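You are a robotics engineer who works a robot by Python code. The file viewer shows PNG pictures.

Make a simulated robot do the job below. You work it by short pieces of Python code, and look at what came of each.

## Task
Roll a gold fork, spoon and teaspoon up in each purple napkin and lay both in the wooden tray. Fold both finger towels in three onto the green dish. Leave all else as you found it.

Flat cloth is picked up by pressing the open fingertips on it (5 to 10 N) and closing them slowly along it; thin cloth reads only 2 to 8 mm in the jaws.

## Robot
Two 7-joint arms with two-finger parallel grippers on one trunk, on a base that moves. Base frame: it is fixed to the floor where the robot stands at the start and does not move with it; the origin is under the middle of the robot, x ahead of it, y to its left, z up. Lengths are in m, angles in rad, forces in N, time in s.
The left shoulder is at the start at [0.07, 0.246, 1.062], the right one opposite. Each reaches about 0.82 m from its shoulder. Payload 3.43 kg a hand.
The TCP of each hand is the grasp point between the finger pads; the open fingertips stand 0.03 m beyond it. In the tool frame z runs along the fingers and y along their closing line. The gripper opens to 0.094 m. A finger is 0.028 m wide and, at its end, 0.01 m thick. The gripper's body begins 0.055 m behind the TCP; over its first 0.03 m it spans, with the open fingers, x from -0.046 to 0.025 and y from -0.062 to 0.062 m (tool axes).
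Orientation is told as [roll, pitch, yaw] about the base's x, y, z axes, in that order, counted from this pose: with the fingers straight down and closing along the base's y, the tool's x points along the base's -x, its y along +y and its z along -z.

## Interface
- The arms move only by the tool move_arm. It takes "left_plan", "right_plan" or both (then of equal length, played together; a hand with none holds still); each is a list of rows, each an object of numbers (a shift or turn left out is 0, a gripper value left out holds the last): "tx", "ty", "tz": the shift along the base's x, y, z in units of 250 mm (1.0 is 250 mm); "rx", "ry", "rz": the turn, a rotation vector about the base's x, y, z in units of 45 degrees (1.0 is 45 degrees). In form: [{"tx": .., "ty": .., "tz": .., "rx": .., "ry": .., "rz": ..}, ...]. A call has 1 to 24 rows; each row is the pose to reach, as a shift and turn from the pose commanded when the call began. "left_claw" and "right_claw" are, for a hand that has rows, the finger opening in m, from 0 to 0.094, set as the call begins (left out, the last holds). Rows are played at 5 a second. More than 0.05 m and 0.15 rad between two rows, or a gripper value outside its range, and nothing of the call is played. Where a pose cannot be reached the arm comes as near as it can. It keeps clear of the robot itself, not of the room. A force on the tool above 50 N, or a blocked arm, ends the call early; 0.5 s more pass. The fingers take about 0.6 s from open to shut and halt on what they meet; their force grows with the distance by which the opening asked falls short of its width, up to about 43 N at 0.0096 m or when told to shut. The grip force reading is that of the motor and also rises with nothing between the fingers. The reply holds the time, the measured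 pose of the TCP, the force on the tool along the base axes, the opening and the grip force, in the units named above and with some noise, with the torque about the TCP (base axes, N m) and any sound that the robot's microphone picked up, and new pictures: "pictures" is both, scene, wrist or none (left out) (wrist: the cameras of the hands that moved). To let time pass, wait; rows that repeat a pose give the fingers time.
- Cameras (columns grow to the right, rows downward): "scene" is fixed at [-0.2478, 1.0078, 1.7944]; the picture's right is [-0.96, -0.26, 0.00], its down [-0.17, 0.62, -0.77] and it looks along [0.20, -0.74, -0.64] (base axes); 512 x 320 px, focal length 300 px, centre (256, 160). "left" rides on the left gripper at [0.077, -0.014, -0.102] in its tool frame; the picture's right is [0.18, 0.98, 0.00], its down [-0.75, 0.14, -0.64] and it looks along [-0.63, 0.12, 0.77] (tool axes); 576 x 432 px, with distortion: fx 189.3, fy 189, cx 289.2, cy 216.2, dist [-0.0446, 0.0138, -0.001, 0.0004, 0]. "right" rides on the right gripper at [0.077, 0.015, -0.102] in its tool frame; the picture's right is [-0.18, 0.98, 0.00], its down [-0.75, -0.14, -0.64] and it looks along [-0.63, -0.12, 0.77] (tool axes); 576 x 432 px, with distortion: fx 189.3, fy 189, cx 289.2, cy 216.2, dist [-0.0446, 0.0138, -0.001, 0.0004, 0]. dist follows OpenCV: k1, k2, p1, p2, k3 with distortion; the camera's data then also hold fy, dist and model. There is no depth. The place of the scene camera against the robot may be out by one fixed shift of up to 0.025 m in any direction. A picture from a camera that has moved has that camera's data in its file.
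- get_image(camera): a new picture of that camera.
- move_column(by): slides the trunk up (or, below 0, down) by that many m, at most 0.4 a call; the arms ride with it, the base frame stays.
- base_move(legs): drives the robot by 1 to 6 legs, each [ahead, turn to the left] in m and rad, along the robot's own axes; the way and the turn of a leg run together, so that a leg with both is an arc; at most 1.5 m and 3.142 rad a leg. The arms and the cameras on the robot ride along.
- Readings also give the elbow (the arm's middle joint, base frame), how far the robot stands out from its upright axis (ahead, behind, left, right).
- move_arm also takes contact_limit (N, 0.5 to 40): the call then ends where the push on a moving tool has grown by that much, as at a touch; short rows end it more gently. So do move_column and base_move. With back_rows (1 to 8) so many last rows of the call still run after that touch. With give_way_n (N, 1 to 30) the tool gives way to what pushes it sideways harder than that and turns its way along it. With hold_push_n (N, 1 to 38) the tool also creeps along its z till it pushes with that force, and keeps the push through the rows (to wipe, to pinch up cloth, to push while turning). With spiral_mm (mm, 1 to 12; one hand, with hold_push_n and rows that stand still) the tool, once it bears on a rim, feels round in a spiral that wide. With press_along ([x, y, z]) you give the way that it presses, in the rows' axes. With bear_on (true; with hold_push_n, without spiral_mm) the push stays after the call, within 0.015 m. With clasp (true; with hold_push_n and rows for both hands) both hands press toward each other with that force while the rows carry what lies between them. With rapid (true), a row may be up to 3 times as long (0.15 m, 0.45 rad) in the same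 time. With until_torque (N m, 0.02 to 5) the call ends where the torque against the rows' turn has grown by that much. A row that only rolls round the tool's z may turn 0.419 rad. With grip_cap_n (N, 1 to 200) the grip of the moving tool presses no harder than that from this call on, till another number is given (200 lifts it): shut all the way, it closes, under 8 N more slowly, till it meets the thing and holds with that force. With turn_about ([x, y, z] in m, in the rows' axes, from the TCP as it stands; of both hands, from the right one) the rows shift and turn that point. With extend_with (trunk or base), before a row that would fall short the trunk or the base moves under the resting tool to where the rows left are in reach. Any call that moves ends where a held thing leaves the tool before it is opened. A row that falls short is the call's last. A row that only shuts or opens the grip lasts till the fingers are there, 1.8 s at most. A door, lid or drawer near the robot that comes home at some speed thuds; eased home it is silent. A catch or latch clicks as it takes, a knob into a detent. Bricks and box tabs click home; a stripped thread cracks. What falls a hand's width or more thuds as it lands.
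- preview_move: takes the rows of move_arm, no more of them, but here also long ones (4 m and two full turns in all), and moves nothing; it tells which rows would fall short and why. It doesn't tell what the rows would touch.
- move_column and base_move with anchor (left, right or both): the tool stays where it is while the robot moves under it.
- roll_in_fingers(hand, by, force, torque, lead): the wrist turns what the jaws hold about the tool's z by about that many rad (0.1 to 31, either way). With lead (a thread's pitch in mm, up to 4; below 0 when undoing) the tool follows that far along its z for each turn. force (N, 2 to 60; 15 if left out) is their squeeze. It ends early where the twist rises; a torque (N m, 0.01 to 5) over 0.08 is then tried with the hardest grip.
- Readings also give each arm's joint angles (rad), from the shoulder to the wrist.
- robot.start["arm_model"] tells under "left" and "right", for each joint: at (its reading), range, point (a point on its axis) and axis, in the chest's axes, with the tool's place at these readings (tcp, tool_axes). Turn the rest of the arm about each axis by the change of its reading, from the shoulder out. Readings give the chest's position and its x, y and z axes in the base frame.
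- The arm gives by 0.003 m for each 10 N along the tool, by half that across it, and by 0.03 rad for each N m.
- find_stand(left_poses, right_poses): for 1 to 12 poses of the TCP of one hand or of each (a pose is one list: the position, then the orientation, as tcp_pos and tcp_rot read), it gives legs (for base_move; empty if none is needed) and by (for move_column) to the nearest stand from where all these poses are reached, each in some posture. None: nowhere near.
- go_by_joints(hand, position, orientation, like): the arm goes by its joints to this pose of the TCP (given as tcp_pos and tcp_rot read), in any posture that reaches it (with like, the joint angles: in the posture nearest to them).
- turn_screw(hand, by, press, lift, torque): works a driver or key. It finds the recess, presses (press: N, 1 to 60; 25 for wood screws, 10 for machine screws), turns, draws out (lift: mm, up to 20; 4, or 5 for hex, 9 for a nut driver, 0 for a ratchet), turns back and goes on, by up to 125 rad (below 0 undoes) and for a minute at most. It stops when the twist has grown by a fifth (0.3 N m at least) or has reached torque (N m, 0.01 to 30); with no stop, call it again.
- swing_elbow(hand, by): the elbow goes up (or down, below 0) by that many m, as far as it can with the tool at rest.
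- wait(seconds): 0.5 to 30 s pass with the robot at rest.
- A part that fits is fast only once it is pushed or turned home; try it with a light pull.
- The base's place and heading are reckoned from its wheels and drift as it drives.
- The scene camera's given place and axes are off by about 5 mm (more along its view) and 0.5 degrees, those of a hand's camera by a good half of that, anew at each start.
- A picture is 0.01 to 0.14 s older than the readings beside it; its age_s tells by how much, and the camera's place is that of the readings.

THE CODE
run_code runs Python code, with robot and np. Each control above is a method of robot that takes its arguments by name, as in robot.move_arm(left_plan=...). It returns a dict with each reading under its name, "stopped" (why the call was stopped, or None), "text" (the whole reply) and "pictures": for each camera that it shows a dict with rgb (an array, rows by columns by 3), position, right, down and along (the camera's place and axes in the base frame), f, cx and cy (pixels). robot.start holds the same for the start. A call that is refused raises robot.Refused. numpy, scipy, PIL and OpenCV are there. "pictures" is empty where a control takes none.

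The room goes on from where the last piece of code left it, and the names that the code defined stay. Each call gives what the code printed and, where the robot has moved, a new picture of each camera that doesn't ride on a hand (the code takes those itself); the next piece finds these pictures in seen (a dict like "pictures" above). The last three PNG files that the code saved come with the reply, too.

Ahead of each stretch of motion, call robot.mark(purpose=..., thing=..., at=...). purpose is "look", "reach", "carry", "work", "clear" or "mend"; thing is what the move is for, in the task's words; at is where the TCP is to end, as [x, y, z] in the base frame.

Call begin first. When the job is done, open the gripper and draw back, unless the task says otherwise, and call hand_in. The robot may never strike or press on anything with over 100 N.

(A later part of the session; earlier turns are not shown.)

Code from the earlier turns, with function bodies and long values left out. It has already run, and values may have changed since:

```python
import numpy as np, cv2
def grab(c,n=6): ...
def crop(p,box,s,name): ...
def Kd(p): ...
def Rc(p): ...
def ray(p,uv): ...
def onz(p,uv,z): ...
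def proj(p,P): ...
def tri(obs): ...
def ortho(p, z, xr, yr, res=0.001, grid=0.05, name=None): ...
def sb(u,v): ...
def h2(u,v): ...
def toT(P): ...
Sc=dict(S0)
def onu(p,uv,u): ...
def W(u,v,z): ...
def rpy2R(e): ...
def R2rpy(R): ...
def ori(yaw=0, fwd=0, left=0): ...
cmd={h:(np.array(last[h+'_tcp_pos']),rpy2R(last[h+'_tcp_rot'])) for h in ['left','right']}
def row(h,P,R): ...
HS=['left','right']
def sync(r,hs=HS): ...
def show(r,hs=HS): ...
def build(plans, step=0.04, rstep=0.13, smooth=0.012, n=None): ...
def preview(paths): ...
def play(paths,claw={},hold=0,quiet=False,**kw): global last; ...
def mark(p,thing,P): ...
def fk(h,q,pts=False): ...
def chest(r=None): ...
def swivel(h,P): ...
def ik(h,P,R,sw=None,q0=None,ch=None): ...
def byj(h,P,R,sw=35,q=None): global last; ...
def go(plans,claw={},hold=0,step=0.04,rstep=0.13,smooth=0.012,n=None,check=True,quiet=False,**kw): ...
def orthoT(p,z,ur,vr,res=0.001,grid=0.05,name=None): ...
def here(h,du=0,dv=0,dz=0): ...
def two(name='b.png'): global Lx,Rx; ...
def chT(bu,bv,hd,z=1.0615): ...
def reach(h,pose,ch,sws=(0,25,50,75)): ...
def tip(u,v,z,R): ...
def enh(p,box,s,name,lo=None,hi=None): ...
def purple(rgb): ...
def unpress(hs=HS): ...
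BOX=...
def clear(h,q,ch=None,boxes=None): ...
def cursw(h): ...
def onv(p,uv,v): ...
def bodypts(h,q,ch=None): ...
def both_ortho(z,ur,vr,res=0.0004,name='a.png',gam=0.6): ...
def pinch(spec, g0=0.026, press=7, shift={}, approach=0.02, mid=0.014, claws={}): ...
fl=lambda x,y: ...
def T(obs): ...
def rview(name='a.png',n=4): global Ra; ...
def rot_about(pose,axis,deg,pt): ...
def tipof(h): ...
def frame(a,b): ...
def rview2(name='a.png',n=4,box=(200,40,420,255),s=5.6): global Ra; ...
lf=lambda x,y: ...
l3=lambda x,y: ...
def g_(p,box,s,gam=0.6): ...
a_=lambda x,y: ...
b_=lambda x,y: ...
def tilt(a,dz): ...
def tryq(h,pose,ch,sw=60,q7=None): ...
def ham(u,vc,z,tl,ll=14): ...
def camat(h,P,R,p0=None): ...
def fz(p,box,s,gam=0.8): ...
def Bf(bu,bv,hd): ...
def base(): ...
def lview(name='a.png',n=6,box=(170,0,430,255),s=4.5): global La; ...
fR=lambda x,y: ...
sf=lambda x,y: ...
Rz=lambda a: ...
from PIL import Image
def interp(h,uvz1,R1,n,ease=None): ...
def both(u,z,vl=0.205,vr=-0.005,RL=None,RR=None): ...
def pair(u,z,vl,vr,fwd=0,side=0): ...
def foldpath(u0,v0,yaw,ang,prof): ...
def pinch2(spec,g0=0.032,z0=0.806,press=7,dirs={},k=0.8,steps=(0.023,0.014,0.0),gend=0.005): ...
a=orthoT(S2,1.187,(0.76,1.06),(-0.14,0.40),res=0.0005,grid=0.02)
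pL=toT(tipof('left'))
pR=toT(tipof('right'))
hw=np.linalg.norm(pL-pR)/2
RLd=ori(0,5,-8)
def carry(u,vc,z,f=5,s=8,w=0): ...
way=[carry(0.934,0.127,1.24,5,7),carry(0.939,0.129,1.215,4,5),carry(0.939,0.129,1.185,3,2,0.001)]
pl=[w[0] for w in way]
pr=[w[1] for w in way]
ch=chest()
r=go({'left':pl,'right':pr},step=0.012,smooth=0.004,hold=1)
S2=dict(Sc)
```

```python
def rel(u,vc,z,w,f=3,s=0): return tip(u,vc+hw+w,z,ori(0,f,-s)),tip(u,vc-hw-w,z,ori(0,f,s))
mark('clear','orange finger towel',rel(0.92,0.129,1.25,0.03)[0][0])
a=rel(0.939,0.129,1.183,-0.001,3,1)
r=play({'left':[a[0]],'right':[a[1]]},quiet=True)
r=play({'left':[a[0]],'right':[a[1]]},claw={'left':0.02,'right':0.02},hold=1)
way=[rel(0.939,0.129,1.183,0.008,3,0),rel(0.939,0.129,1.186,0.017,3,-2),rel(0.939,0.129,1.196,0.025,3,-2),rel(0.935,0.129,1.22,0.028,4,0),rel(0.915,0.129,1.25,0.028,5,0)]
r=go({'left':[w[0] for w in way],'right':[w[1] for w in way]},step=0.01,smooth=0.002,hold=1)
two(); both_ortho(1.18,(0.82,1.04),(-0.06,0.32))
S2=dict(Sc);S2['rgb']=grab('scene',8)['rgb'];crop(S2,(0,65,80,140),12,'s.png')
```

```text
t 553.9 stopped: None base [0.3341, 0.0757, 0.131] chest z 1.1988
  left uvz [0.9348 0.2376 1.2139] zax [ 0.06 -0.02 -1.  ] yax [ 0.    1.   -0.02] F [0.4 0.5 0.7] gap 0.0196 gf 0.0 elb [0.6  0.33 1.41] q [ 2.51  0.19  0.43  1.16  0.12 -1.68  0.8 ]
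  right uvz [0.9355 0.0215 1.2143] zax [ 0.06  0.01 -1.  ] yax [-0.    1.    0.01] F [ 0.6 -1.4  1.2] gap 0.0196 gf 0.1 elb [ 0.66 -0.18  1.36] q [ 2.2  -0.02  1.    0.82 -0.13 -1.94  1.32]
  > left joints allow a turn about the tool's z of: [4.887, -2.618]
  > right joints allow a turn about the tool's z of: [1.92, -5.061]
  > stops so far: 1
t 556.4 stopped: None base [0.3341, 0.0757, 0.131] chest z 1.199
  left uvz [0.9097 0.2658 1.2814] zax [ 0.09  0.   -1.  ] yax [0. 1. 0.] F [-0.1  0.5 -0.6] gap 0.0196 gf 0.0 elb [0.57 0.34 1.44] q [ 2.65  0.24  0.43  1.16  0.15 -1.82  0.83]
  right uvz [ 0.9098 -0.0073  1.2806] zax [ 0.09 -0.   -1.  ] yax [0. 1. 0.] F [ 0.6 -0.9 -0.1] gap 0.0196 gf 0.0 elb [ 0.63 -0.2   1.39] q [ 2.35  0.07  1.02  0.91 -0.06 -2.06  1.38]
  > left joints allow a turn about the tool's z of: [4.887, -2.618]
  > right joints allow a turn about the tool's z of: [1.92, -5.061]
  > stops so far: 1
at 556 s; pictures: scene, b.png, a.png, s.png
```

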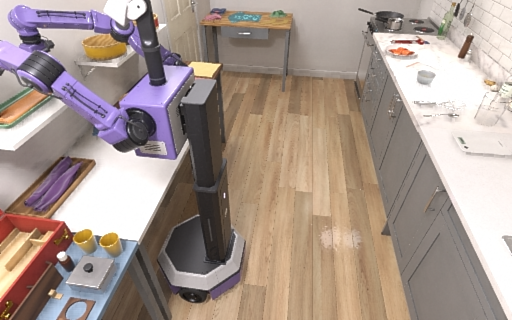

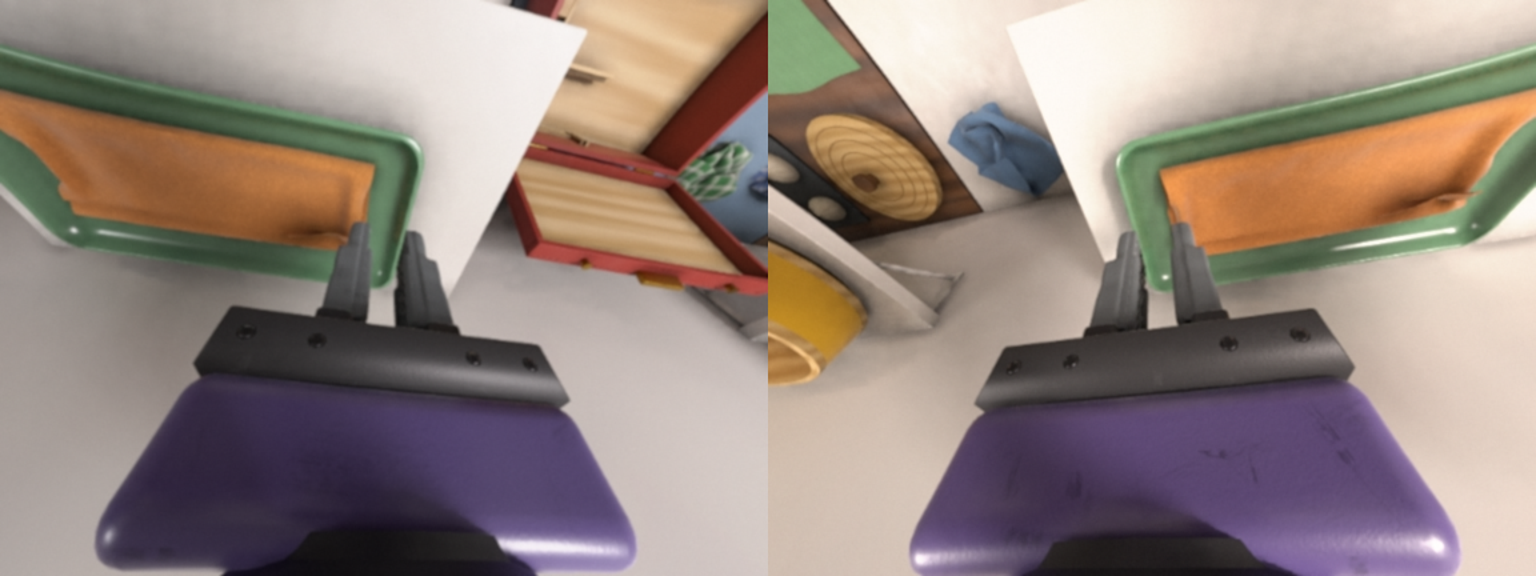

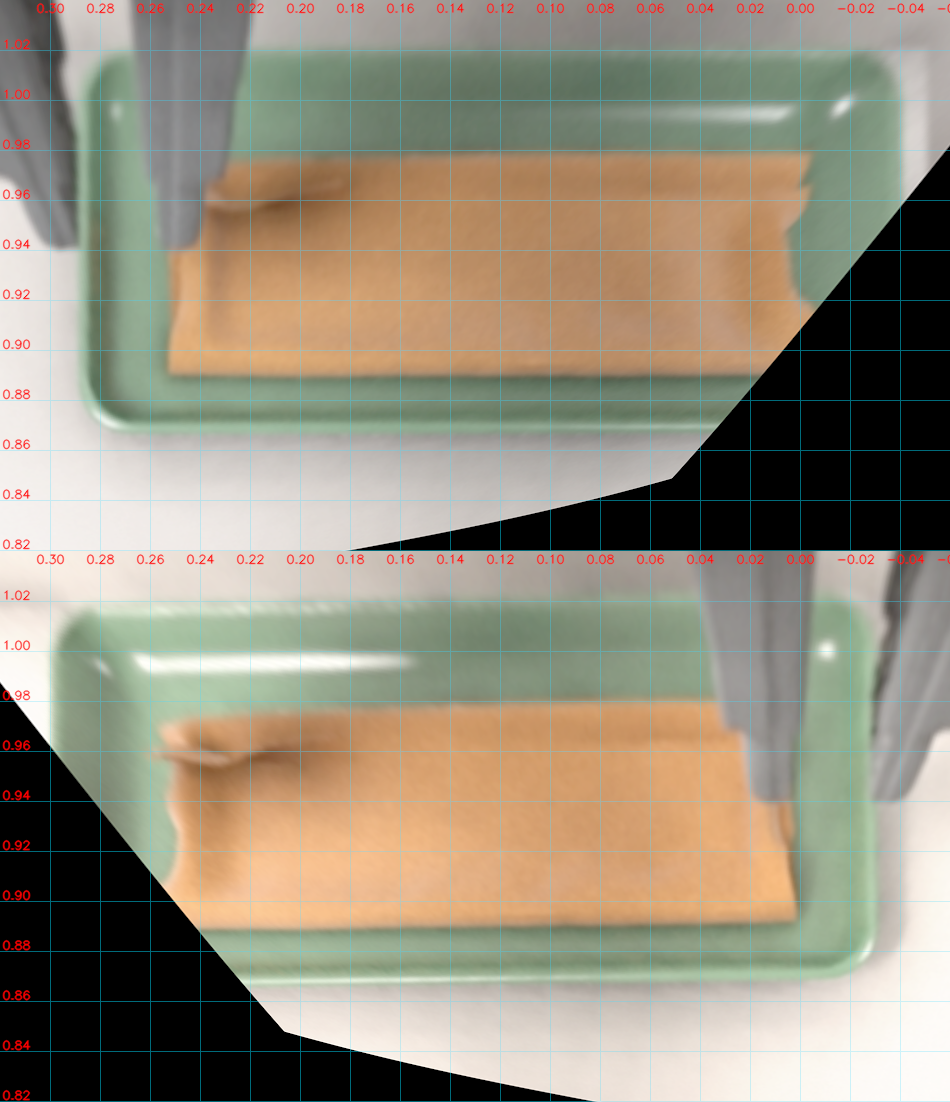

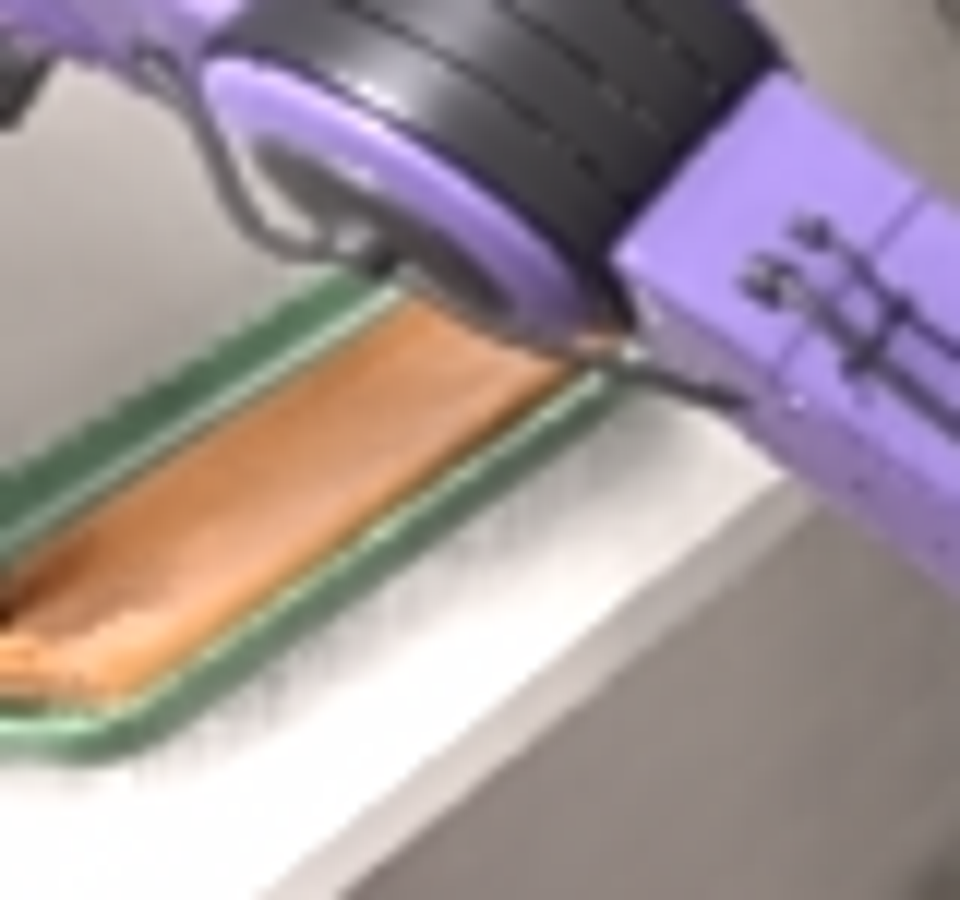

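```python
Rx=grab('right',16);RxA=Rx
a=orthoT(Rx,0.805,(0.76,1.06),(-0.50,-0.12),res=0.0004,grid=0.02);Image.fromarray((255*(a/255.)**0.7).astype(np.uint8)).save('a.png')
Image.fromarray(g_(Rx,(120,60,240,165),10,0.7)).save('b.png')
print('table edge',toT(onz(Rx,((900-768)/1.3333,97/1.3333),0.8)),toT(onz(Rx,((983-768)/1.3333,211/1.3333),0.8)))
for z in (1.15,1.17): print('shelf2',z,[toT(onz(Rx,((x-768)/1.3333,y/1.3333),z)) for x,y in ((770,190),(935,322),(770,205),(925,328))])
print(toT(Rx['position']))
```

```text
table edge [ 0.8043 -0.4564  0.8   ] [ 1.0377 -0.4525  0.8   ]
shelf2 1.15 [array([ 0.8533, -0.3468,  1.15  ]), array([ 1.0494, -0.3572,  1.15  ]), array([ 0.8643, -0.3647,  1.15  ]), array([ 1.0592, -0.384 ,  1.15  ])]
shelf2 1.17 [array([ 0.8507, -0.3154,  1.17  ]), array([ 1.0294, -0.3249,  1.17  ]), array([ 0.8607, -0.3317,  1.17  ]), array([ 1.0383, -0.3494,  1.17  ])]
[0.8238 0.0073 1.3757]
at 556 s; pictures: a.png, b.png
```

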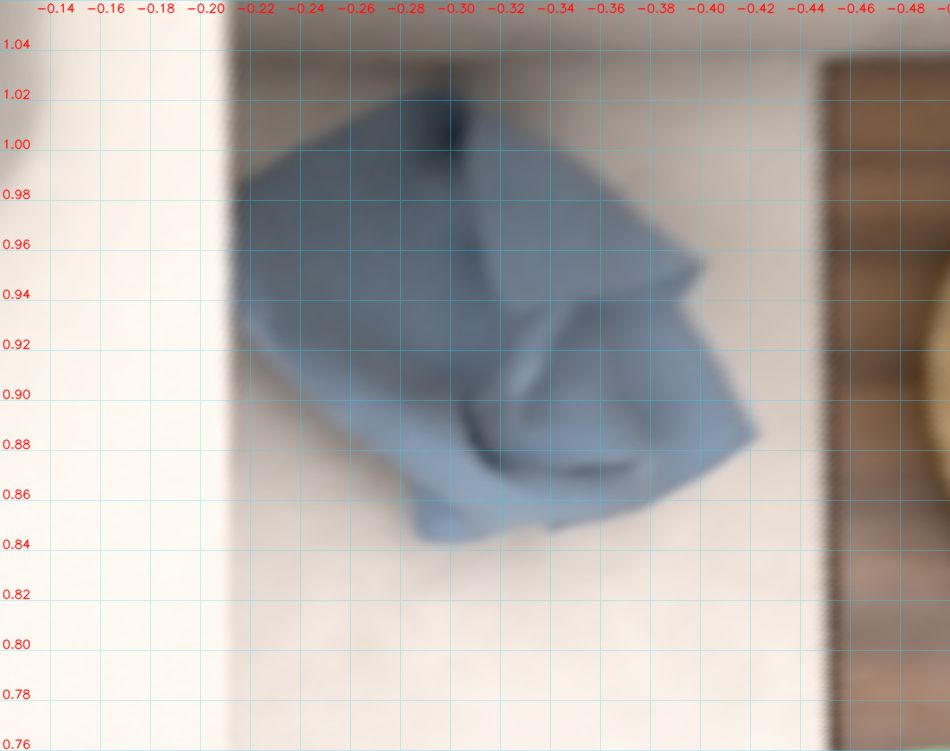

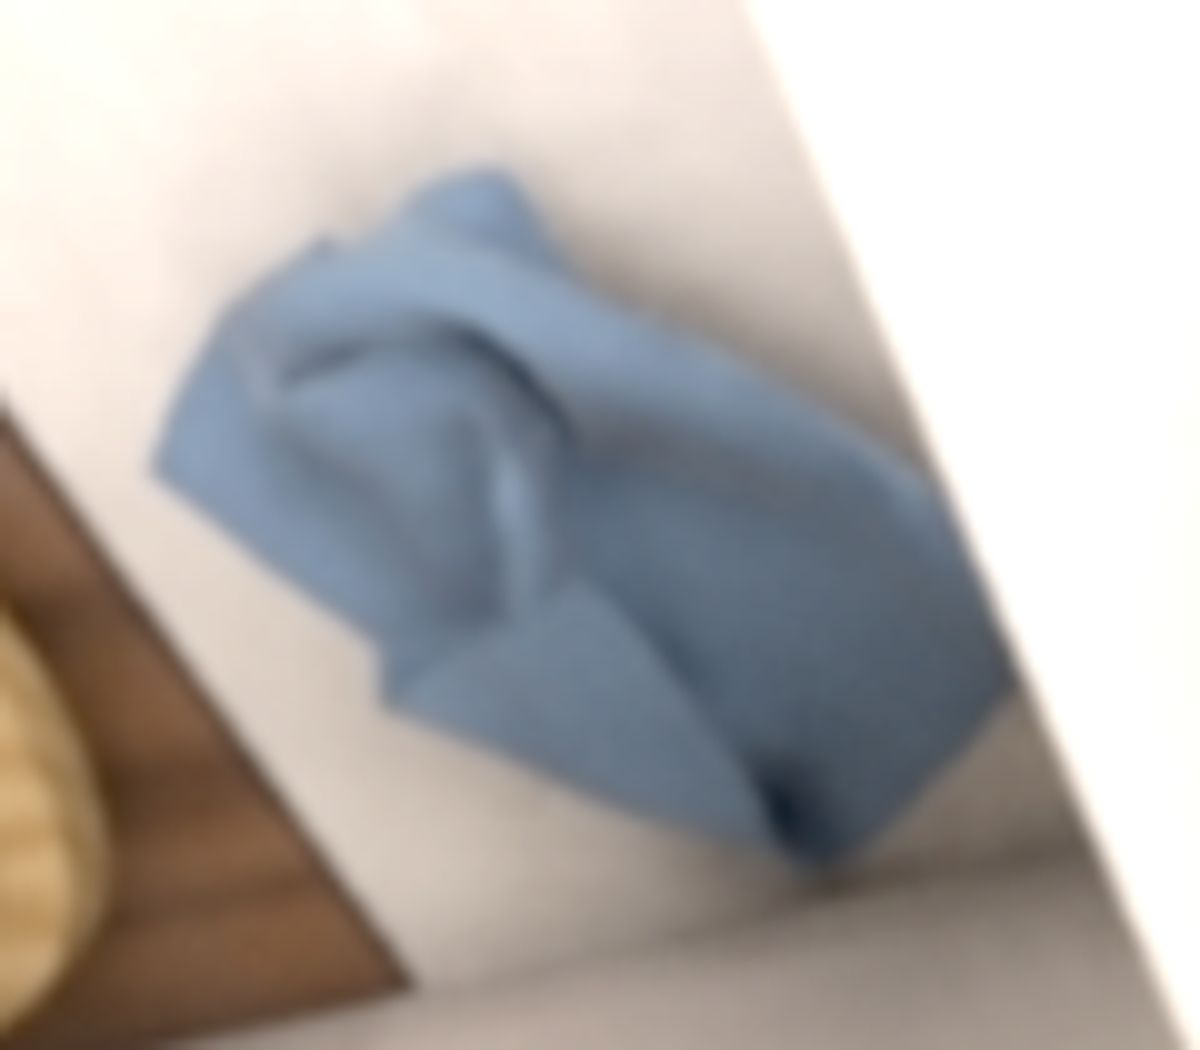

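```python
BOX['shelf2']=([0.78,-1.1,1.15],[1.04,-0.33,1.26]);BOX['shelf']=([0.79,-0.07,1.15],[1.04,0.40,1.172])
for cz in (1.198,1.12,1.06):
    c=chT(0.341,0.034,0.5,cz)
    for f in (0,12,20):
        for sw in (55,85,110):
            print(cz,f,tryq('right',tip(0.889,-0.413,0.803,Rz(-14)@ori(0,f,0)),c,sw=sw,q7=1.3))
```

```text
1.198 0 r q=[ 1.7   0.93  0.79  1.22 -0.9  -1.14  0.71] e=0.000 sw=55 elb=[ 0.61 -0.43  1.2 ] {'shelf2': (0.003, 'fore')}
1.198 0 r q=[ 1.16  1.04  1.66  1.22 -1.25 -1.48  0.87] e=0.000 sw=85 elb=[ 0.57 -0.45  1.13] {'shelf2': (0.038, 'fore')}
1.198 0 r q=[ 0.72  0.93  2.38  1.22 -1.48 -1.77  0.92] e=0.000 sw=110 elb=[ 0.56 -0.43  1.07] {}
1.198 12 r q=[ 1.83  1.04  0.66  1.46 -1.25 -0.86  0.86] e=0.000 sw=55 elb=[ 0.58 -0.45  1.22] {'shelf2': (0.022, 'fore')}
1.198 12 r q=[ 1.04  1.18  1.75  1.46 -1.52 -1.24  0.94] e=0.000 sw=85 elb=[ 0.54 -0.47  1.13] {'shelf2': (0.054, 'fore')}
1.198 12 r q=[ 0.48  1.01  2.55  1.46 -1.7  -1.54  0.93] e=0.000 sw=109 elb=[ 0.51 -0.45  1.06] {}
1.198 20 r q=[ 1.89  1.09  0.58  1.59 -1.56 -0.71  1.05] e=0.000 sw=55 elb=[ 0.56 -0.46  1.22] {'shelf2': (0.038, 'fore')}
1.198 20 r q=[ 0.91  1.25  1.84  1.59 -1.73 -1.1   1.01] e=0.000 sw=85 elb=[ 0.51 -0.48  1.13] {}
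1.198 20 r q=[ 0.38  1.1   2.55  1.59 -1.83 -1.33  0.96] e=0.000 sw=104 elb=[ 0.49 -0.46  1.07] {}
1.12 0 r q=[ 1.99  0.96  0.62  1.34 -0.81 -1.26  0.77] e=0.000 sw=55 elb=[ 0.59 -0.44  1.17] {'shelf2': (0.018, 'fore')}
1.12 0 r q=[ 1.38  1.13  1.55  1.34 -1.12 -1.64  0.97] e=0.000 sw=85 elb=[ 0.56 -0.46  1.09] {'shelf2': (0.056, 'fore')}
1.12 0 r q=[ 0.82  1.01  2.38  1.35 -1.31 -1.97  1.07] e=0.000 sw=110 elb=[ 0.55 -0.44  1.02] {}
1.12 12 r q=[ 2.17  1.05  0.45  1.58 -1.11 -0.98  0.87] e=0.000 sw=55 elb=[ 0.56 -0.45  1.19] {'shelf2': (0.035, 'fore')}
1.12 12 r q=[ 1.32  1.27  1.59  1.58 -1.37 -1.4   1.  ] e=0.000 sw=85 elb=[ 0.53 -0.48  1.09] {}
1.12 12 r q=[ 0.59  1.11  2.55  1.58 -1.52 -1.72  1.04] e=0.000 sw=108 elb=[ 0.51 -0.46  1.02] {}
1.12 20 r q=[ 2.28  1.09  0.34  1.71 -1.38 -0.82  1.  ] e=0.000 sw=55 elb=[ 0.54 -0.46  1.19] {'shelf2': (0.05, 'fore')}
1.12 20 r q=[ 1.22  1.35  1.67  1.71 -1.57 -1.25  1.05] e=0.000 sw=85 elb=[ 0.5  -0.49  1.09] {}
1.12 20 r q=[ 0.49  1.22  2.55  1.71 -1.66 -1.48  1.04] e=0.000 sw=102 elb=[ 0.49 -0.48  1.03] {}
1.06 0 r q=[ 2.19  0.95  0.53  1.39 -0.71 -1.37  0.79] e=0.000 sw=55 elb=[ 0.58 -0.44  1.14] {'shelf2': (0.032, 'fore')}
1.06 0 r q=[ 1.59  1.16  1.44  1.39 -1.   -1.76  1.03] e=0.000 sw=85 elb=[ 0.56 -0.46  1.06] {}
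1.06 0 r q=[ 0.95  1.06  2.34  1.39 -1.16 -2.13  1.18] e=0.000 sw=110 elb=[ 0.56 -0.45  0.98] {}
1.06 12 r q=[ 2.4   1.02  0.34  1.62 -0.99 -1.08  0.86] e=0.000 sw=55 elb=[ 0.54 -0.45  1.16] {'shelf2': (0.045, 'fore')}
1.06 12 r q=[ 1.61  1.3   1.41  1.62 -1.24 -1.51  1.04] e=0.000 sw=85 elb=[ 0.52 -0.48  1.06] {}
1.06 12 r q=[ 0.7   1.16  2.55  1.62 -1.39 -1.87  1.12] e=0.000 sw=109 elb=[ 0.52 -0.47  0.98] {}
1.06 20 r q=[ 2.52  1.06  0.21  1.76 -1.22 -0.91  0.96] e=0.000 sw=55 elb=[ 0.52 -0.46  1.16] {}
1.06 20 r q=[ 1.6   1.39  1.4   1.76 -1.43 -1.36  1.07] e=0.000 sw=85 elb=[ 0.5  -0.49  1.06] {}
1.06 20 r q=[ 0.61  1.27  2.55  1.76 -1.52 -1.62  1.1 ] e=0.000 sw=102 elb=[ 0.49 -0.48  0.99] {}
at 556 s; pictures: none, as the robot has not moved
```

```python
crop(S2,(110,50,230,170),8,'s.png')
for v in (0.17,0.20,0.23): print(v,toT(onv(S2,(137,151),v)),toT(onv(S2,(174,159),v)),toT(onv(S2,(135,91),v)))
pl=[tip(0.80,0.26,1.255,ori(0,3,0)),tip(0.715,0.24,1.235,ori(-25,0,-8)),tip(0.68,0.20,1.15,ori(-50,0,-15))]
pr=[tip(0.81,-0.06,1.255,ori(-3,3,0)),tip(0.725,-0.17,1.22,ori(-8,0,0)),tip(0.70,-0.30,1.06,Rz(-14)@ori(0,5,0))]
print(preview(build({'left':pl,'right':pr})))
for p in pl: print(tryq('left',p,ch,sw=40,q7=0.5))
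for p in pr: print(tryq('right',p,ch,sw=55,q7=1.3))
```

```text
0.17 [0.4662 0.17   1.0395] [0.3172 0.17   1.016 ] [0.4019 0.17   1.3051]
0.2 [0.4452 0.2    1.0653] [0.3014 0.2    1.0426] [0.3831 0.2    1.3216]
0.23 [0.4241 0.23   1.0911] [0.2855 0.23   1.0691] [0.3643 0.23   1.3381]
every row is in reach
l q=[ 2.93  0.51  0.56  1.65  0.02 -1.86  1.11] e=0.000 sw=40 elb=[0.49 0.41 1.45] {}
l q=[ 2.95  0.87  0.78  1.97 -0.01 -1.93  0.99] e=0.001 sw=61 elb=[0.47 0.49 1.39] {}
l q=[ 2.95  0.98  0.7   2.28 -0.24 -1.54  0.49] e=0.001 sw=61 elb=[0.47 0.51 1.37] {}
r q=[ 2.52  0.46  1.14  1.52 -0.11 -2.05  1.66] e=0.000 sw=55 elb=[ 0.59 -0.31  1.41] {}
r q=[ 2.94  0.79  0.76  1.98 -0.07 -1.95  1.6 ] e=0.000 sw=55 elb=[ 0.48 -0.4   1.41] {}
r q=[ 0.86  1.72  2.55  2.38 -0.73 -1.99  1.63] e=0.002 sw=88 elb=[ 0.42 -0.5   1.23] {'shelf2': (0.055, 'wrist')}
at 556 s; pictures: scene, s.png
```

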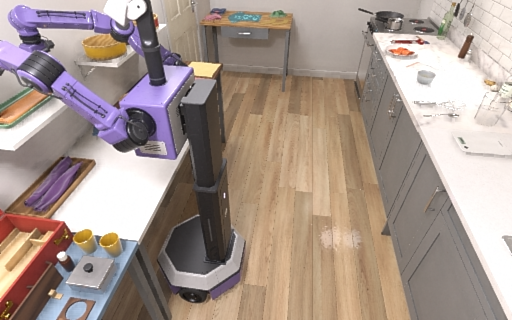

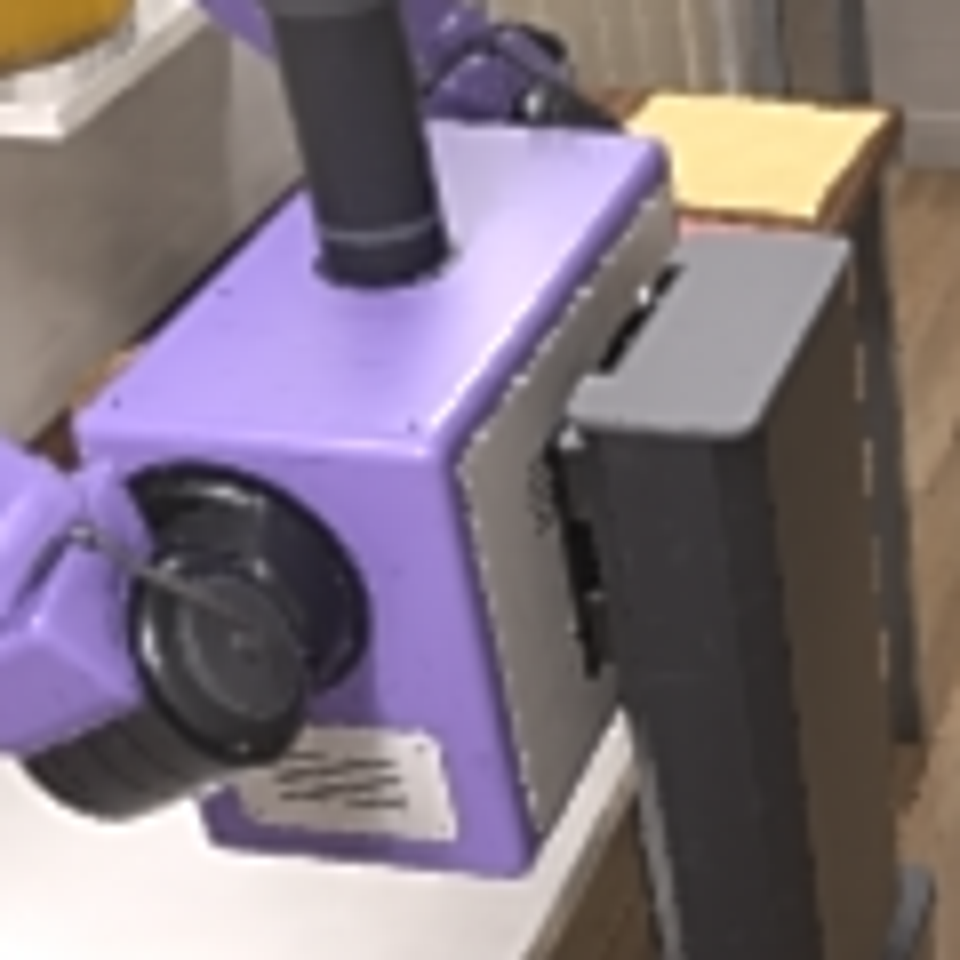

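```python
pl=[tip(0.80,0.26,1.255,ori(-10,3,-3)),tip(0.705,0.22,1.245,ori(-45,0,-20)),tip(0.69,0.16,1.13,ori(-90,0,-55))]
pr=[tip(0.82,-0.06,1.255,ori(-3,3,0)),tip(0.775,-0.185,1.22,ori(-8,3,0)),tip(0.785,-0.21,1.01,Rz(-14)@ori(0,10,0))]
paths=build({'left':pl,'right':pr},step=0.035)
print(preview(paths))
for h,sw,q7 in (('left',55,0.5),('right',55,1.3)):
    for p in paths[h][::2]: print(toT(p[0]).round(2),tryq(h,p,ch,sw=sw,q7=q7))
```

```text
every row is in reach
[0.88 0.26 1.28] l q=[ 2.55  0.54  0.87  1.33 -0.15 -2.    1.14] e=0.000 sw=55 elb=[0.57 0.41 1.4 ] {}
[0.81 0.26 1.28] l q=[ 2.75  0.66  0.8   1.6  -0.09 -1.97  1.11] e=0.000 sw=55 elb=[0.52 0.44 1.41] {}
[0.77 0.25 1.28] l q=[ 2.9   0.73  0.71  1.77 -0.04 -1.87  0.9 ] e=0.000 sw=55 elb=[0.49 0.46 1.41] {}
[0.74 0.24 1.28] l q=[ 2.95  0.86  0.74  1.9  -0.02 -1.83  0.74] e=0.000 sw=61 elb=[0.47 0.49 1.4 ] {}
[0.71 0.23 1.27] l q=[ 2.95  0.98  0.8   2.    0.   -1.81  0.58] e=0.001 sw=68 elb=[0.46 0.51 1.37] {}
[0.7  0.22 1.24] l q=[ 2.95  1.13  0.76  2.15 -0.13 -1.59  0.33] e=0.001 sw=75 elb=[0.46 0.54 1.33] {}
[0.7  0.21 1.21] l q=[ 2.95  1.26  0.67  2.26 -0.25 -1.4   0.04] e=0.001 sw=80 elb=[0.45 0.55 1.3 ] {}
[0.69 0.2  1.18] l q=[ 2.95  1.37  0.54  2.34 -0.31 -1.23 -0.29] e=0.002 sw=84 elb=[0.45 0.56 1.27] {'shelf': (0.045, 'body')}
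[0.69 0.18 1.15] l q=[ 2.95  1.41  0.37  2.37 -0.29 -1.08 -0.71] e=0.002 sw=83 elb=[0.45 0.57 1.25] {'shelf': (0.033, 'body')}
[ 0.89 -0.02  1.28] r q=[ 2.35  0.22  1.17  1.11 -0.16 -2.09  1.53] e=0.000 sw=55 elb=[ 0.63 -0.24  1.39] {}
[ 0.83 -0.05  1.28] r q=[ 2.47  0.4   1.14  1.42 -0.13 -2.05  1.62] e=0.000 sw=55 elb=[ 0.6  -0.3   1.41] {}
[ 0.81 -0.09  1.28] r q=[ 2.58  0.55  1.05  1.6  -0.13 -2.    1.61] e=0.000 sw=55 elb=[ 0.57 -0.34  1.41] {}
[ 0.79 -0.14  1.26] r q=[ 2.71  0.66  0.91  1.74 -0.15 -1.94  1.55] e=0.000 sw=55 elb=[ 0.54 -0.37  1.41] {}
[ 0.77 -0.18  1.25] r q=[ 2.85  0.75  0.74  1.86 -0.18 -1.88  1.48] e=0.000 sw=55 elb=[ 0.5  -0.39  1.41] {}
[ 0.78 -0.19  1.2 ] r q=[ 2.85  0.8   0.65  1.99 -0.35 -1.71  1.45] e=0.000 sw=55 elb=[ 0.5 -0.4  1.4] {}
[ 0.78 -0.2   1.14] r q=[ 2.82  0.84  0.58  2.09 -0.54 -1.54  1.46] e=0.000 sw=55 elb=[ 0.51 -0.41  1.39] {}
[ 0.78 -0.2   1.09] r q=[ 2.76  0.86  0.52  2.17 -0.75 -1.38  1.49] e=0.000 sw=55 elb=[ 0.52 -0.42  1.37] {'shelf2': (0.056, 'body')}
[ 0.78 -0.21  1.04] r q=[ 2.66  0.87  0.47  2.22 -0.97 -1.24  1.56] e=0.000 sw=55 elb=[ 0.53 -0.42  1.36] {'shelf2': (0.053, 'body')}
at 556 s; pictures: scene
```

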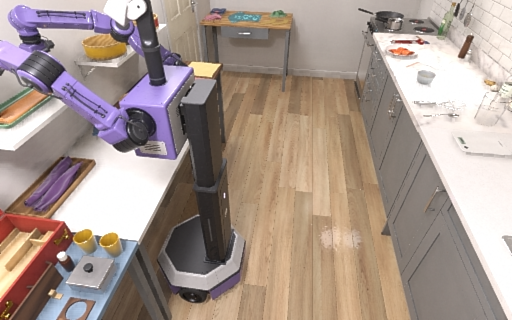

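```python
pl=[tip(0.80,0.26,1.255,ori(-10,3,-3)),tip(0.70,0.235,1.245,ori(-45,0,-20)),tip(0.68,0.20,1.13,ori(-90,0,-50))]
mark('reach','blue finger towel',W(0.78,-0.21,0.92))
r=go({'left':pl,'right':pr},step=0.035,claw={'left':0.04,'right':0.028})
if not r['stopped']:
    r=robot.move_column(by=-0.12);last=r;sync(r);show(r,HS);print(cursw('right'))
Rx=grab('right',10);RxB=Rx
a=orthoT(Rx,0.805,(0.76,1.06),(-0.50,-0.12),res=0.0004,grid=0.02);Image.fromarray((255*(a/255.)**0.7).astype(np.uint8)).save('a.png')
Image.fromarray(g_(Rx,(0,0,576,432),2,0.7)).save('b.png')
```

```text
t 560.2 stopped: None base [0.3341, 0.0757, 0.131] chest z 1.1988
  left uvz [0.6773 0.2231 1.1506] zax [ 0.   -0.77 -0.64] yax [ 1.   -0.    0.01] F [3.2 0.8 2.2] gap 0.0395 gf 0.1 elb [0.42 0.57 1.19] q [ 2.41  1.64  1.    2.38 -0.37 -1.4  -0.47]
  right uvz [ 0.7774 -0.2089  1.0406] zax [ 0.17 -0.04 -0.98] yax [0.24 0.97 0.  ] F [-0.1 -0.9  1.1] gap 0.0276 gf 0.1 elb [ 0.54 -0.45  1.3 ] q [ 2.43  1.07  0.74  2.22 -1.03 -1.5   1.69]
  > left joints allow a turn about the tool's z of: [2.443, -3.491]
  > right joints allow a turn about the tool's z of: [2.967, -4.887]
  > stops so far: 1
t 562.1 stopped: None base [0.3341, 0.0757, 0.131] chest z 1.0785
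  left uvz [0.678  0.2231 1.0315] zax [ 0.   -0.77 -0.64] yax [1. 0. 0.] F [3.9 0.3 1.7] gap 0.0395 gf 0.1 elb [0.42 0.57 1.07] q [ 2.42  1.63  1.    2.38 -0.36 -1.4  -0.46]
  right uvz [ 0.778  -0.2087  0.9212] zax [ 0.17 -0.04 -0.98] yax [0.24 0.97 0.  ] F [ 0.7 -1.4  0.7] gap 0.0276 gf 0.1 elb [ 0.54 -0.45  1.18] q [ 2.42  1.07  0.75  2.22 -1.03 -1.5   1.7 ]
  > stops so far: 1
69.4565579142841
at 562 s; pictures: scene, a.png, b.png
```

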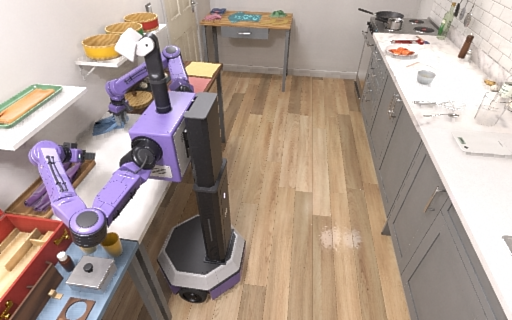

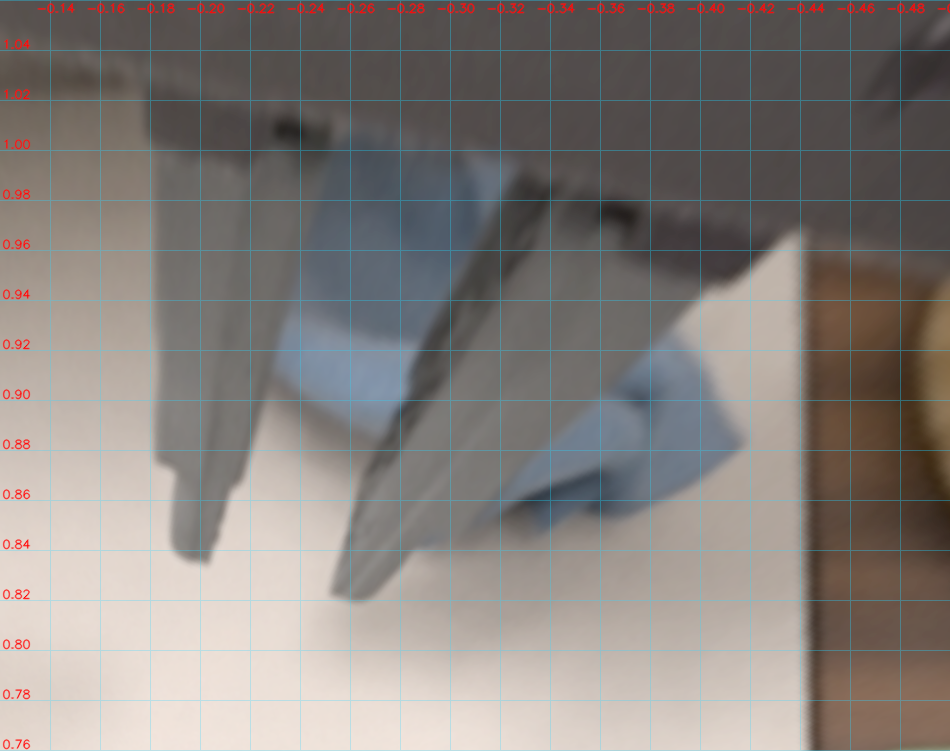

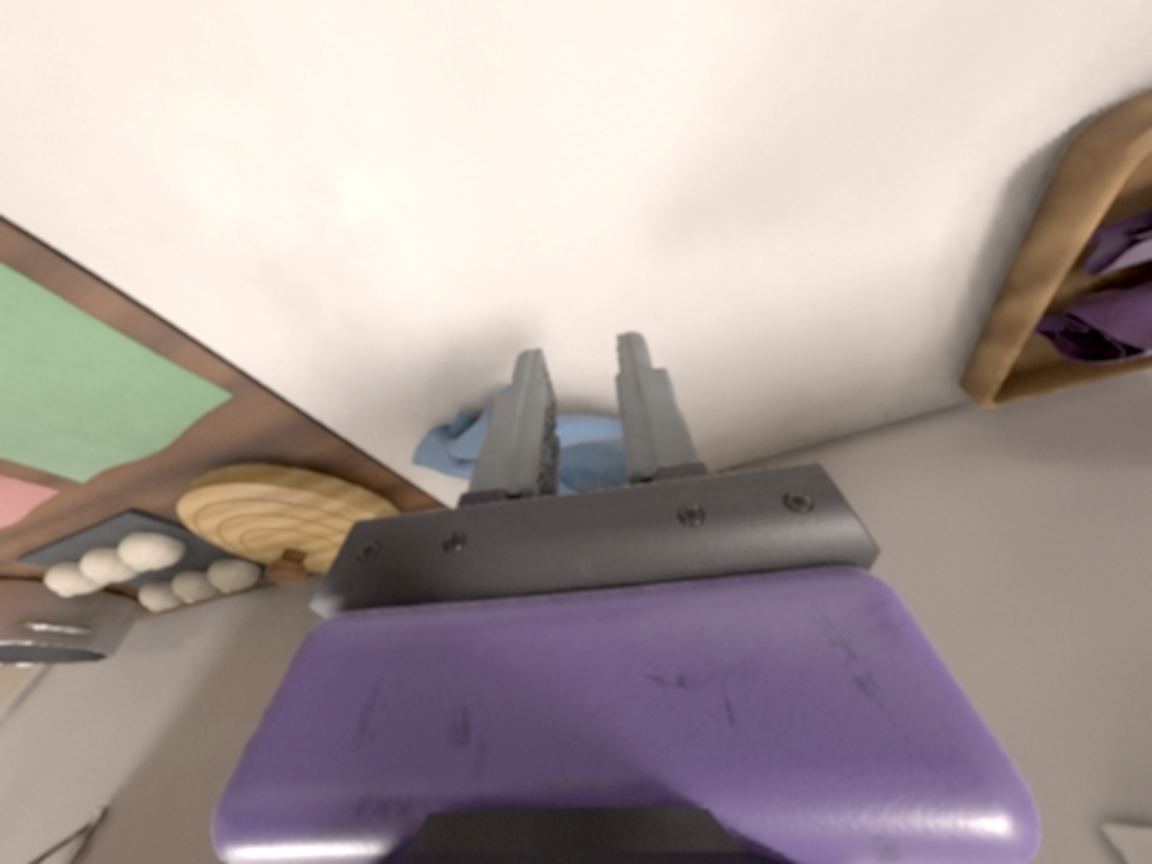

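```python
ch=chest();RB=Rz(-14)@ori(0,6,0)
pr=[tip(0.815,-0.33,0.865,Rz(-14)@ori(0,12,0)),tip(0.872,-0.402,0.85,Rz(-14)@ori(0,10,0)),tip(0.886,-0.411,0.832,RB)]
paths=build({'right':pr},step=0.03);print(preview(paths))
for p in paths['right']: print(toT(p[0]).round(2),tryq('right',p,ch,sw=62,q7=1.3))
print(tryq('right',tip(0.889,-0.412,0.803,RB),ch,sw=62,q7=1.3))
```

```text
every row is in reach
[ 0.78 -0.23  0.92] r q=[ 2.63  1.01  0.48  2.2  -1.03 -1.34  1.54] e=0.000 sw=62 elb=[ 0.52 -0.45  1.21] {'shelf2': (0.053, 'fore')}
[ 0.79 -0.26  0.91] r q=[ 2.68  1.04  0.38  2.17 -1.05 -1.31  1.46] e=0.000 sw=62 elb=[ 0.51 -0.45  1.21] {'shelf2': (0.039, 'fore')}
[ 0.8  -0.29  0.9 ] r q=[ 2.73  1.06  0.3   2.14 -1.07 -1.28  1.37] e=0.000 sw=62 elb=[ 0.5  -0.46  1.2 ] {'shelf2': (0.027, 'fore')}
[ 0.8  -0.31  0.9 ] r q=[ 2.77  1.08  0.22  2.1  -1.09 -1.25  1.29] e=0.000 sw=62 elb=[ 0.5  -0.46  1.2 ] {'shelf2': (0.02, 'wrist')}
[ 0.82 -0.34  0.89] r q=[ 2.76  1.1   0.19  2.03 -1.08 -1.23  1.2 ] e=0.000 sw=62 elb=[ 0.49 -0.46  1.19] {'shelf2': (0.019, 'wrist')}
[ 0.83 -0.36  0.89] r q=[ 2.69  1.1   0.23  1.93 -1.05 -1.24  1.11] e=0.000 sw=62 elb=[ 0.5  -0.46  1.19] {'shelf2': (0.018, 'fore')}
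[ 0.85 -0.38  0.88] r q=[ 2.6   1.11  0.3   1.82 -1.02 -1.25  1.03] e=0.000 sw=62 elb=[ 0.51 -0.46  1.18] {'shelf2': (0.016, 'fore')}
[ 0.87 -0.4   0.88] r q=[ 2.48  1.1   0.38  1.7  -0.99 -1.25  0.95] e=0.000 sw=62 elb=[ 0.52 -0.46  1.17] {'shelf2': (0.016, 'fore')}
[ 0.88 -0.41  0.86] r q=[ 2.27  1.07  0.55  1.54 -0.9  -1.33  0.88] e=0.000 sw=62 elb=[ 0.55 -0.46  1.16] {'shelf2': (0.02, 'fore')}
r q=[ 2.15  1.08  0.61  1.51 -0.96 -1.28  0.87] e=0.000 sw=62 elb=[ 0.56 -0.46  1.14] {'shelf2': (0.043, 'fore')}
at 562 s; pictures: scene
```

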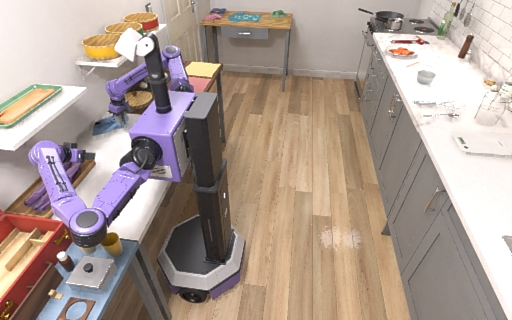

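```python
RB=Rz(-14)@ori(0,12,0)
pr=[tip(0.795,-0.255,0.84,Rz(-14)@ori(0,22,0)),tip(0.81,-0.37,0.825,Rz(-14)@ori(0,26,0)),tip(0.845,-0.41,0.822,Rz(-14)@ori(0,24,0)),tip(0.882,-0.413,0.82,Rz(-14)@ori(0,18,0))]
paths=build({'right':pr},step=0.03,smooth=0.008);print(preview(paths))
for p in paths['right']: print(toT(p[0]).round(2),tryq('right',p,ch,sw=62,q7=1.3))
print(tryq('right',tip(0.889,-0.412,0.805,RB),ch,sw=62,q7=1.3))
```

```text
every row is in reach
[ 0.78 -0.23  0.9 ] r q=[ 2.6   1.01  0.47  2.27 -1.2  -1.28  1.65] e=0.000 sw=62 elb=[ 0.52 -0.45  1.21] {}
[ 0.78 -0.24  0.88] r q=[ 2.62  1.05  0.36  2.31 -1.41 -1.19  1.69] e=0.000 sw=62 elb=[ 0.52 -0.45  1.2 ] {}
[ 0.79 -0.27  0.87] r q=[ 2.69  1.09  0.23  2.32 -1.54 -1.13  1.67] e=0.000 sw=62 elb=[ 0.5  -0.46  1.19] {}
[ 0.79 -0.29  0.86] r q=[ 2.8   1.12  0.08  2.3  -1.58 -1.08  1.58] e=0.000 sw=62 elb=[ 0.49 -0.47  1.19] {}
[ 0.79 -0.32  0.86] r q=[ 2.92  1.15 -0.06  2.27 -1.61 -1.02  1.49] e=0.000 sw=62 elb=[ 0.47 -0.47  1.19] {}
[ 0.8  -0.35  0.85] r q=[ 2.95  1.03 -0.19  2.23 -1.63 -0.83  1.41] e=0.001 sw=53 elb=[ 0.47 -0.46  1.22] {}
[ 0.8  -0.37  0.85] r q=[ 0.37  1.7   2.55  2.17 -1.64 -1.2   1.27] e=0.001 sw=79 elb=[ 0.43 -0.5   1.11] {}
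[ 0.82 -0.4   0.85] r q=[ 0.4   1.63  2.55  2.06 -1.58 -1.25  1.17] e=0.001 sw=82 elb=[ 0.44 -0.5   1.09] {}
[ 0.85 -0.41  0.85] r q=[ 2.76  1.2   0.03  1.92 -1.4  -0.96  1.06] e=0.000 sw=62 elb=[ 0.48 -0.48  1.17] {}
[ 0.87 -0.41  0.85] r q=[ 2.48  1.16  0.31  1.75 -1.24 -1.04  0.97] e=0.000 sw=62 elb=[ 0.52 -0.47  1.16] {'shelf2': (0.05, 'fore')}
r q=[ 2.27  1.12  0.51  1.62 -1.1  -1.15  0.91] e=0.000 sw=62 elb=[ 0.54 -0.46  1.15] {'shelf2': (0.048, 'fore')}
at 562 s; pictures: scene
```

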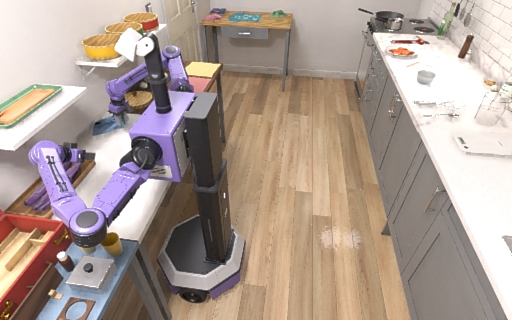

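```python
mark('reach','blue finger towel',pr[-1][0])
r=go({'right':pr},step=0.03,smooth=0.008,hold=1)
print(cursw('right'),clear('right',r['right_joint angles']))
Rx=grab('right',10)
a=orthoT(Rx,0.802,(0.80,0.98),(-0.48,-0.28),res=0.00025,grid=0.02);Image.fromarray((255*(a/255.)**0.7).astype(np.uint8)).save('a.png')
Image.fromarray(g_(Rx,(180,80,440,260),5,0.7)).save('b.png')
```

```text
t 564.8 stopped: None base [0.3341, 0.0757, 0.131] chest z 1.0793
  right uvz [ 0.8722 -0.4111  0.8483] zax [ 0.3  -0.07 -0.95] yax [ 0.24  0.97 -0.  ] F [ 0.3 -1.8  0.1] gap 0.0276 gf 0.0 elb [ 0.51 -0.48  1.13] q [ 2.3   1.28  0.58  1.75 -1.3  -1.19  1.01]
  > right joints allow a turn about the tool's z of: [3.665, -4.014]
  > stops so far: 1
71.5482952713817 {'shelf2': (0.058, 'fore')}
at 565 s; pictures: scene, a.png, b.png
```

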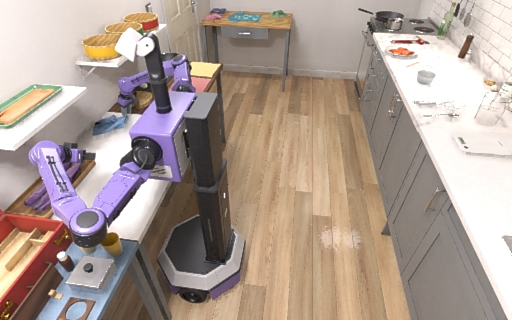

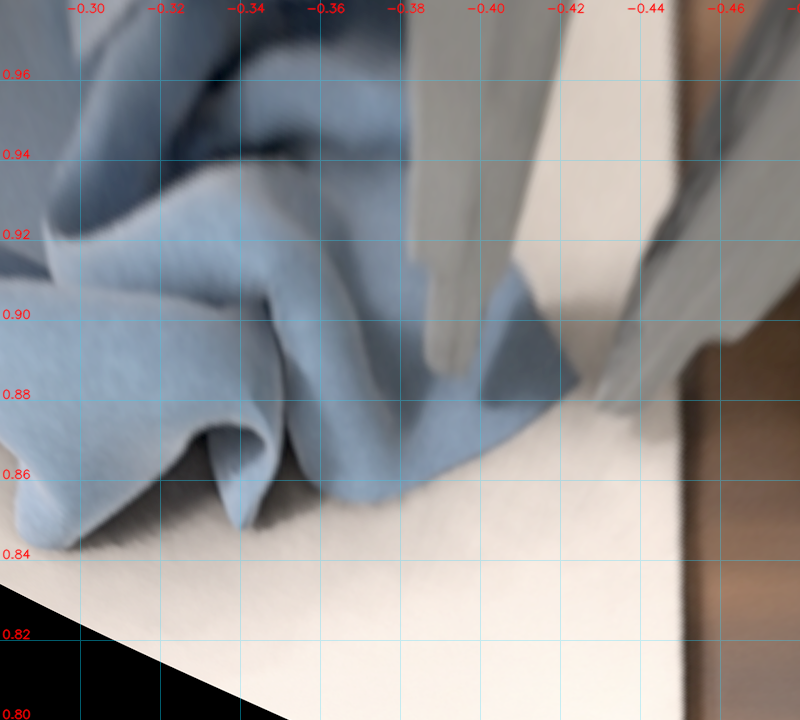

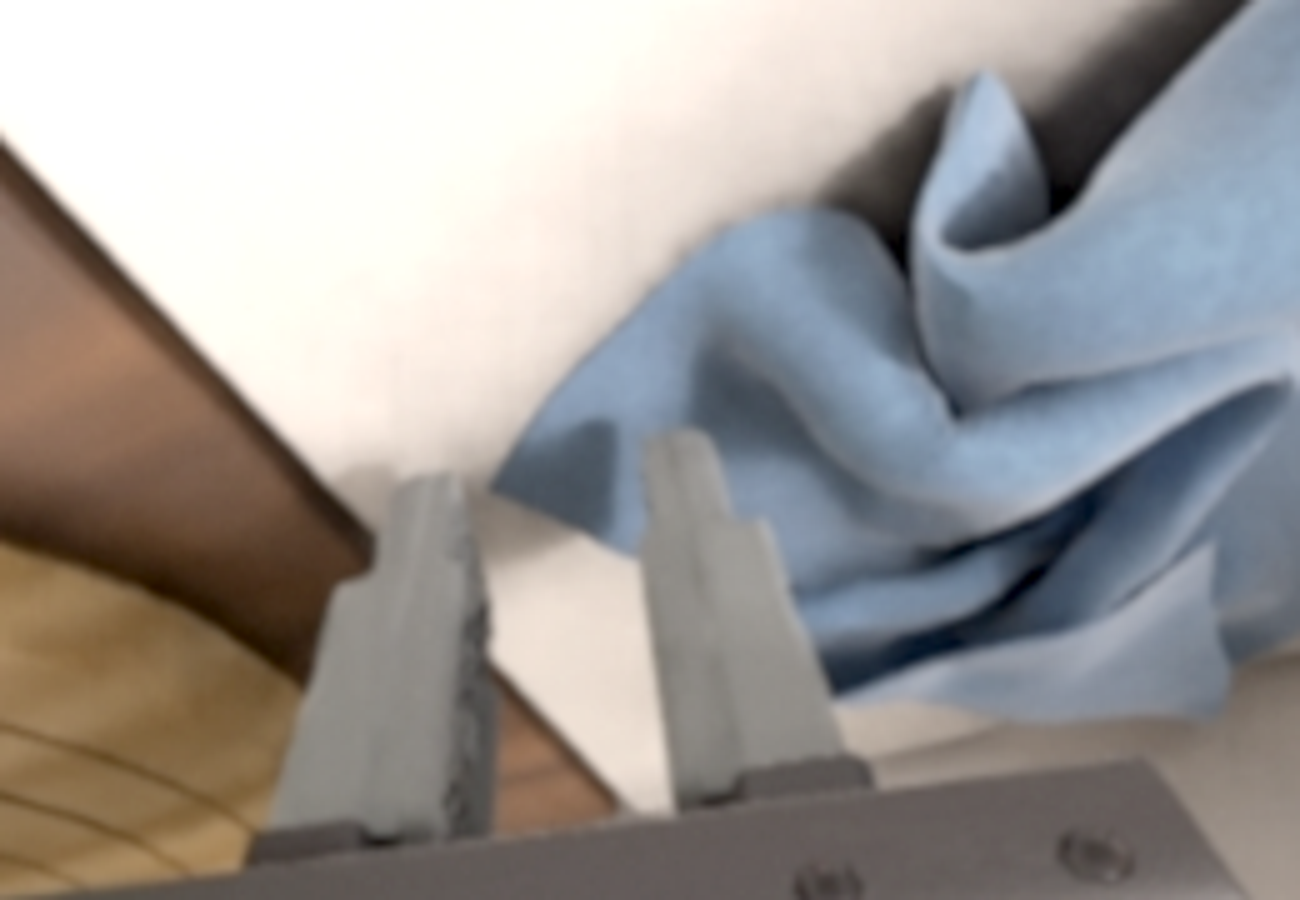

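```python
RB=Rz(-13)@ori(0,3,0)
mark('reach','blue finger towel',tip(0.8872,-0.4135,0.803,RB)[0])
go({'right':[tip(0.886,-0.4135,0.812,Rz(-13)@ori(0,7,0)),tip(0.8872,-0.4135,0.803,RB)]},step=0.008,smooth=0.002,quiet=True)
r=play({'right':[cmd['right']]},hold=2,hold_push_n=7)
print(clear('right',r['right_joint angles']))
r=play({'right':[cmd['right']]},claw={'right':0.014},hold_push_n=7,quiet=True)
r=play({'right':[cmd['right']]},claw={'right':0.0},hold=1,hold_push_n=6)
unpress(['right'])
Rx=grab('right',6)
Image.fromarray(g_(Rx,(180,80,440,260),5,0.7)).save('b.png')
```

```text
t 566.7 stopped: None base [0.3341, 0.0757, 0.131] chest z 1.0794
  right uvz [ 0.8851 -0.4133  0.8319] zax [ 0.05 -0.01 -1.  ] yax [ 0.22  0.98 -0.  ] F [-0.3 -1.3  5.7] gap 0.0276 gf 0.1 elb [ 0.57 -0.45  1.14] q [ 2.13  1.04  0.62  1.45 -0.88 -1.32  0.82]
  > right joints allow a turn about the tool's z of: [3.316, -3.84]
  > stops so far: 1
{'shelf2': (0.038, 'fore')}
t 572.9 stopped: None base [0.3341, 0.0757, 0.131] chest z 1.0793
  right uvz [ 0.8856 -0.4124  0.8319] zax [ 0.05 -0.01 -1.  ] yax [ 0.22  0.98 -0.  ] F [ 0.4 -0.   6.5] gap 0.0014 gf 42.6 elb [ 0.57 -0.45  1.14] q [ 2.13  1.04  0.62  1.45 -0.88 -1.32  0.82]
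  > right joints allow a turn about the tool's z of: [3.316, -3.84]
  > stops so far: 1
at 573 s; pictures: scene, b.png
```

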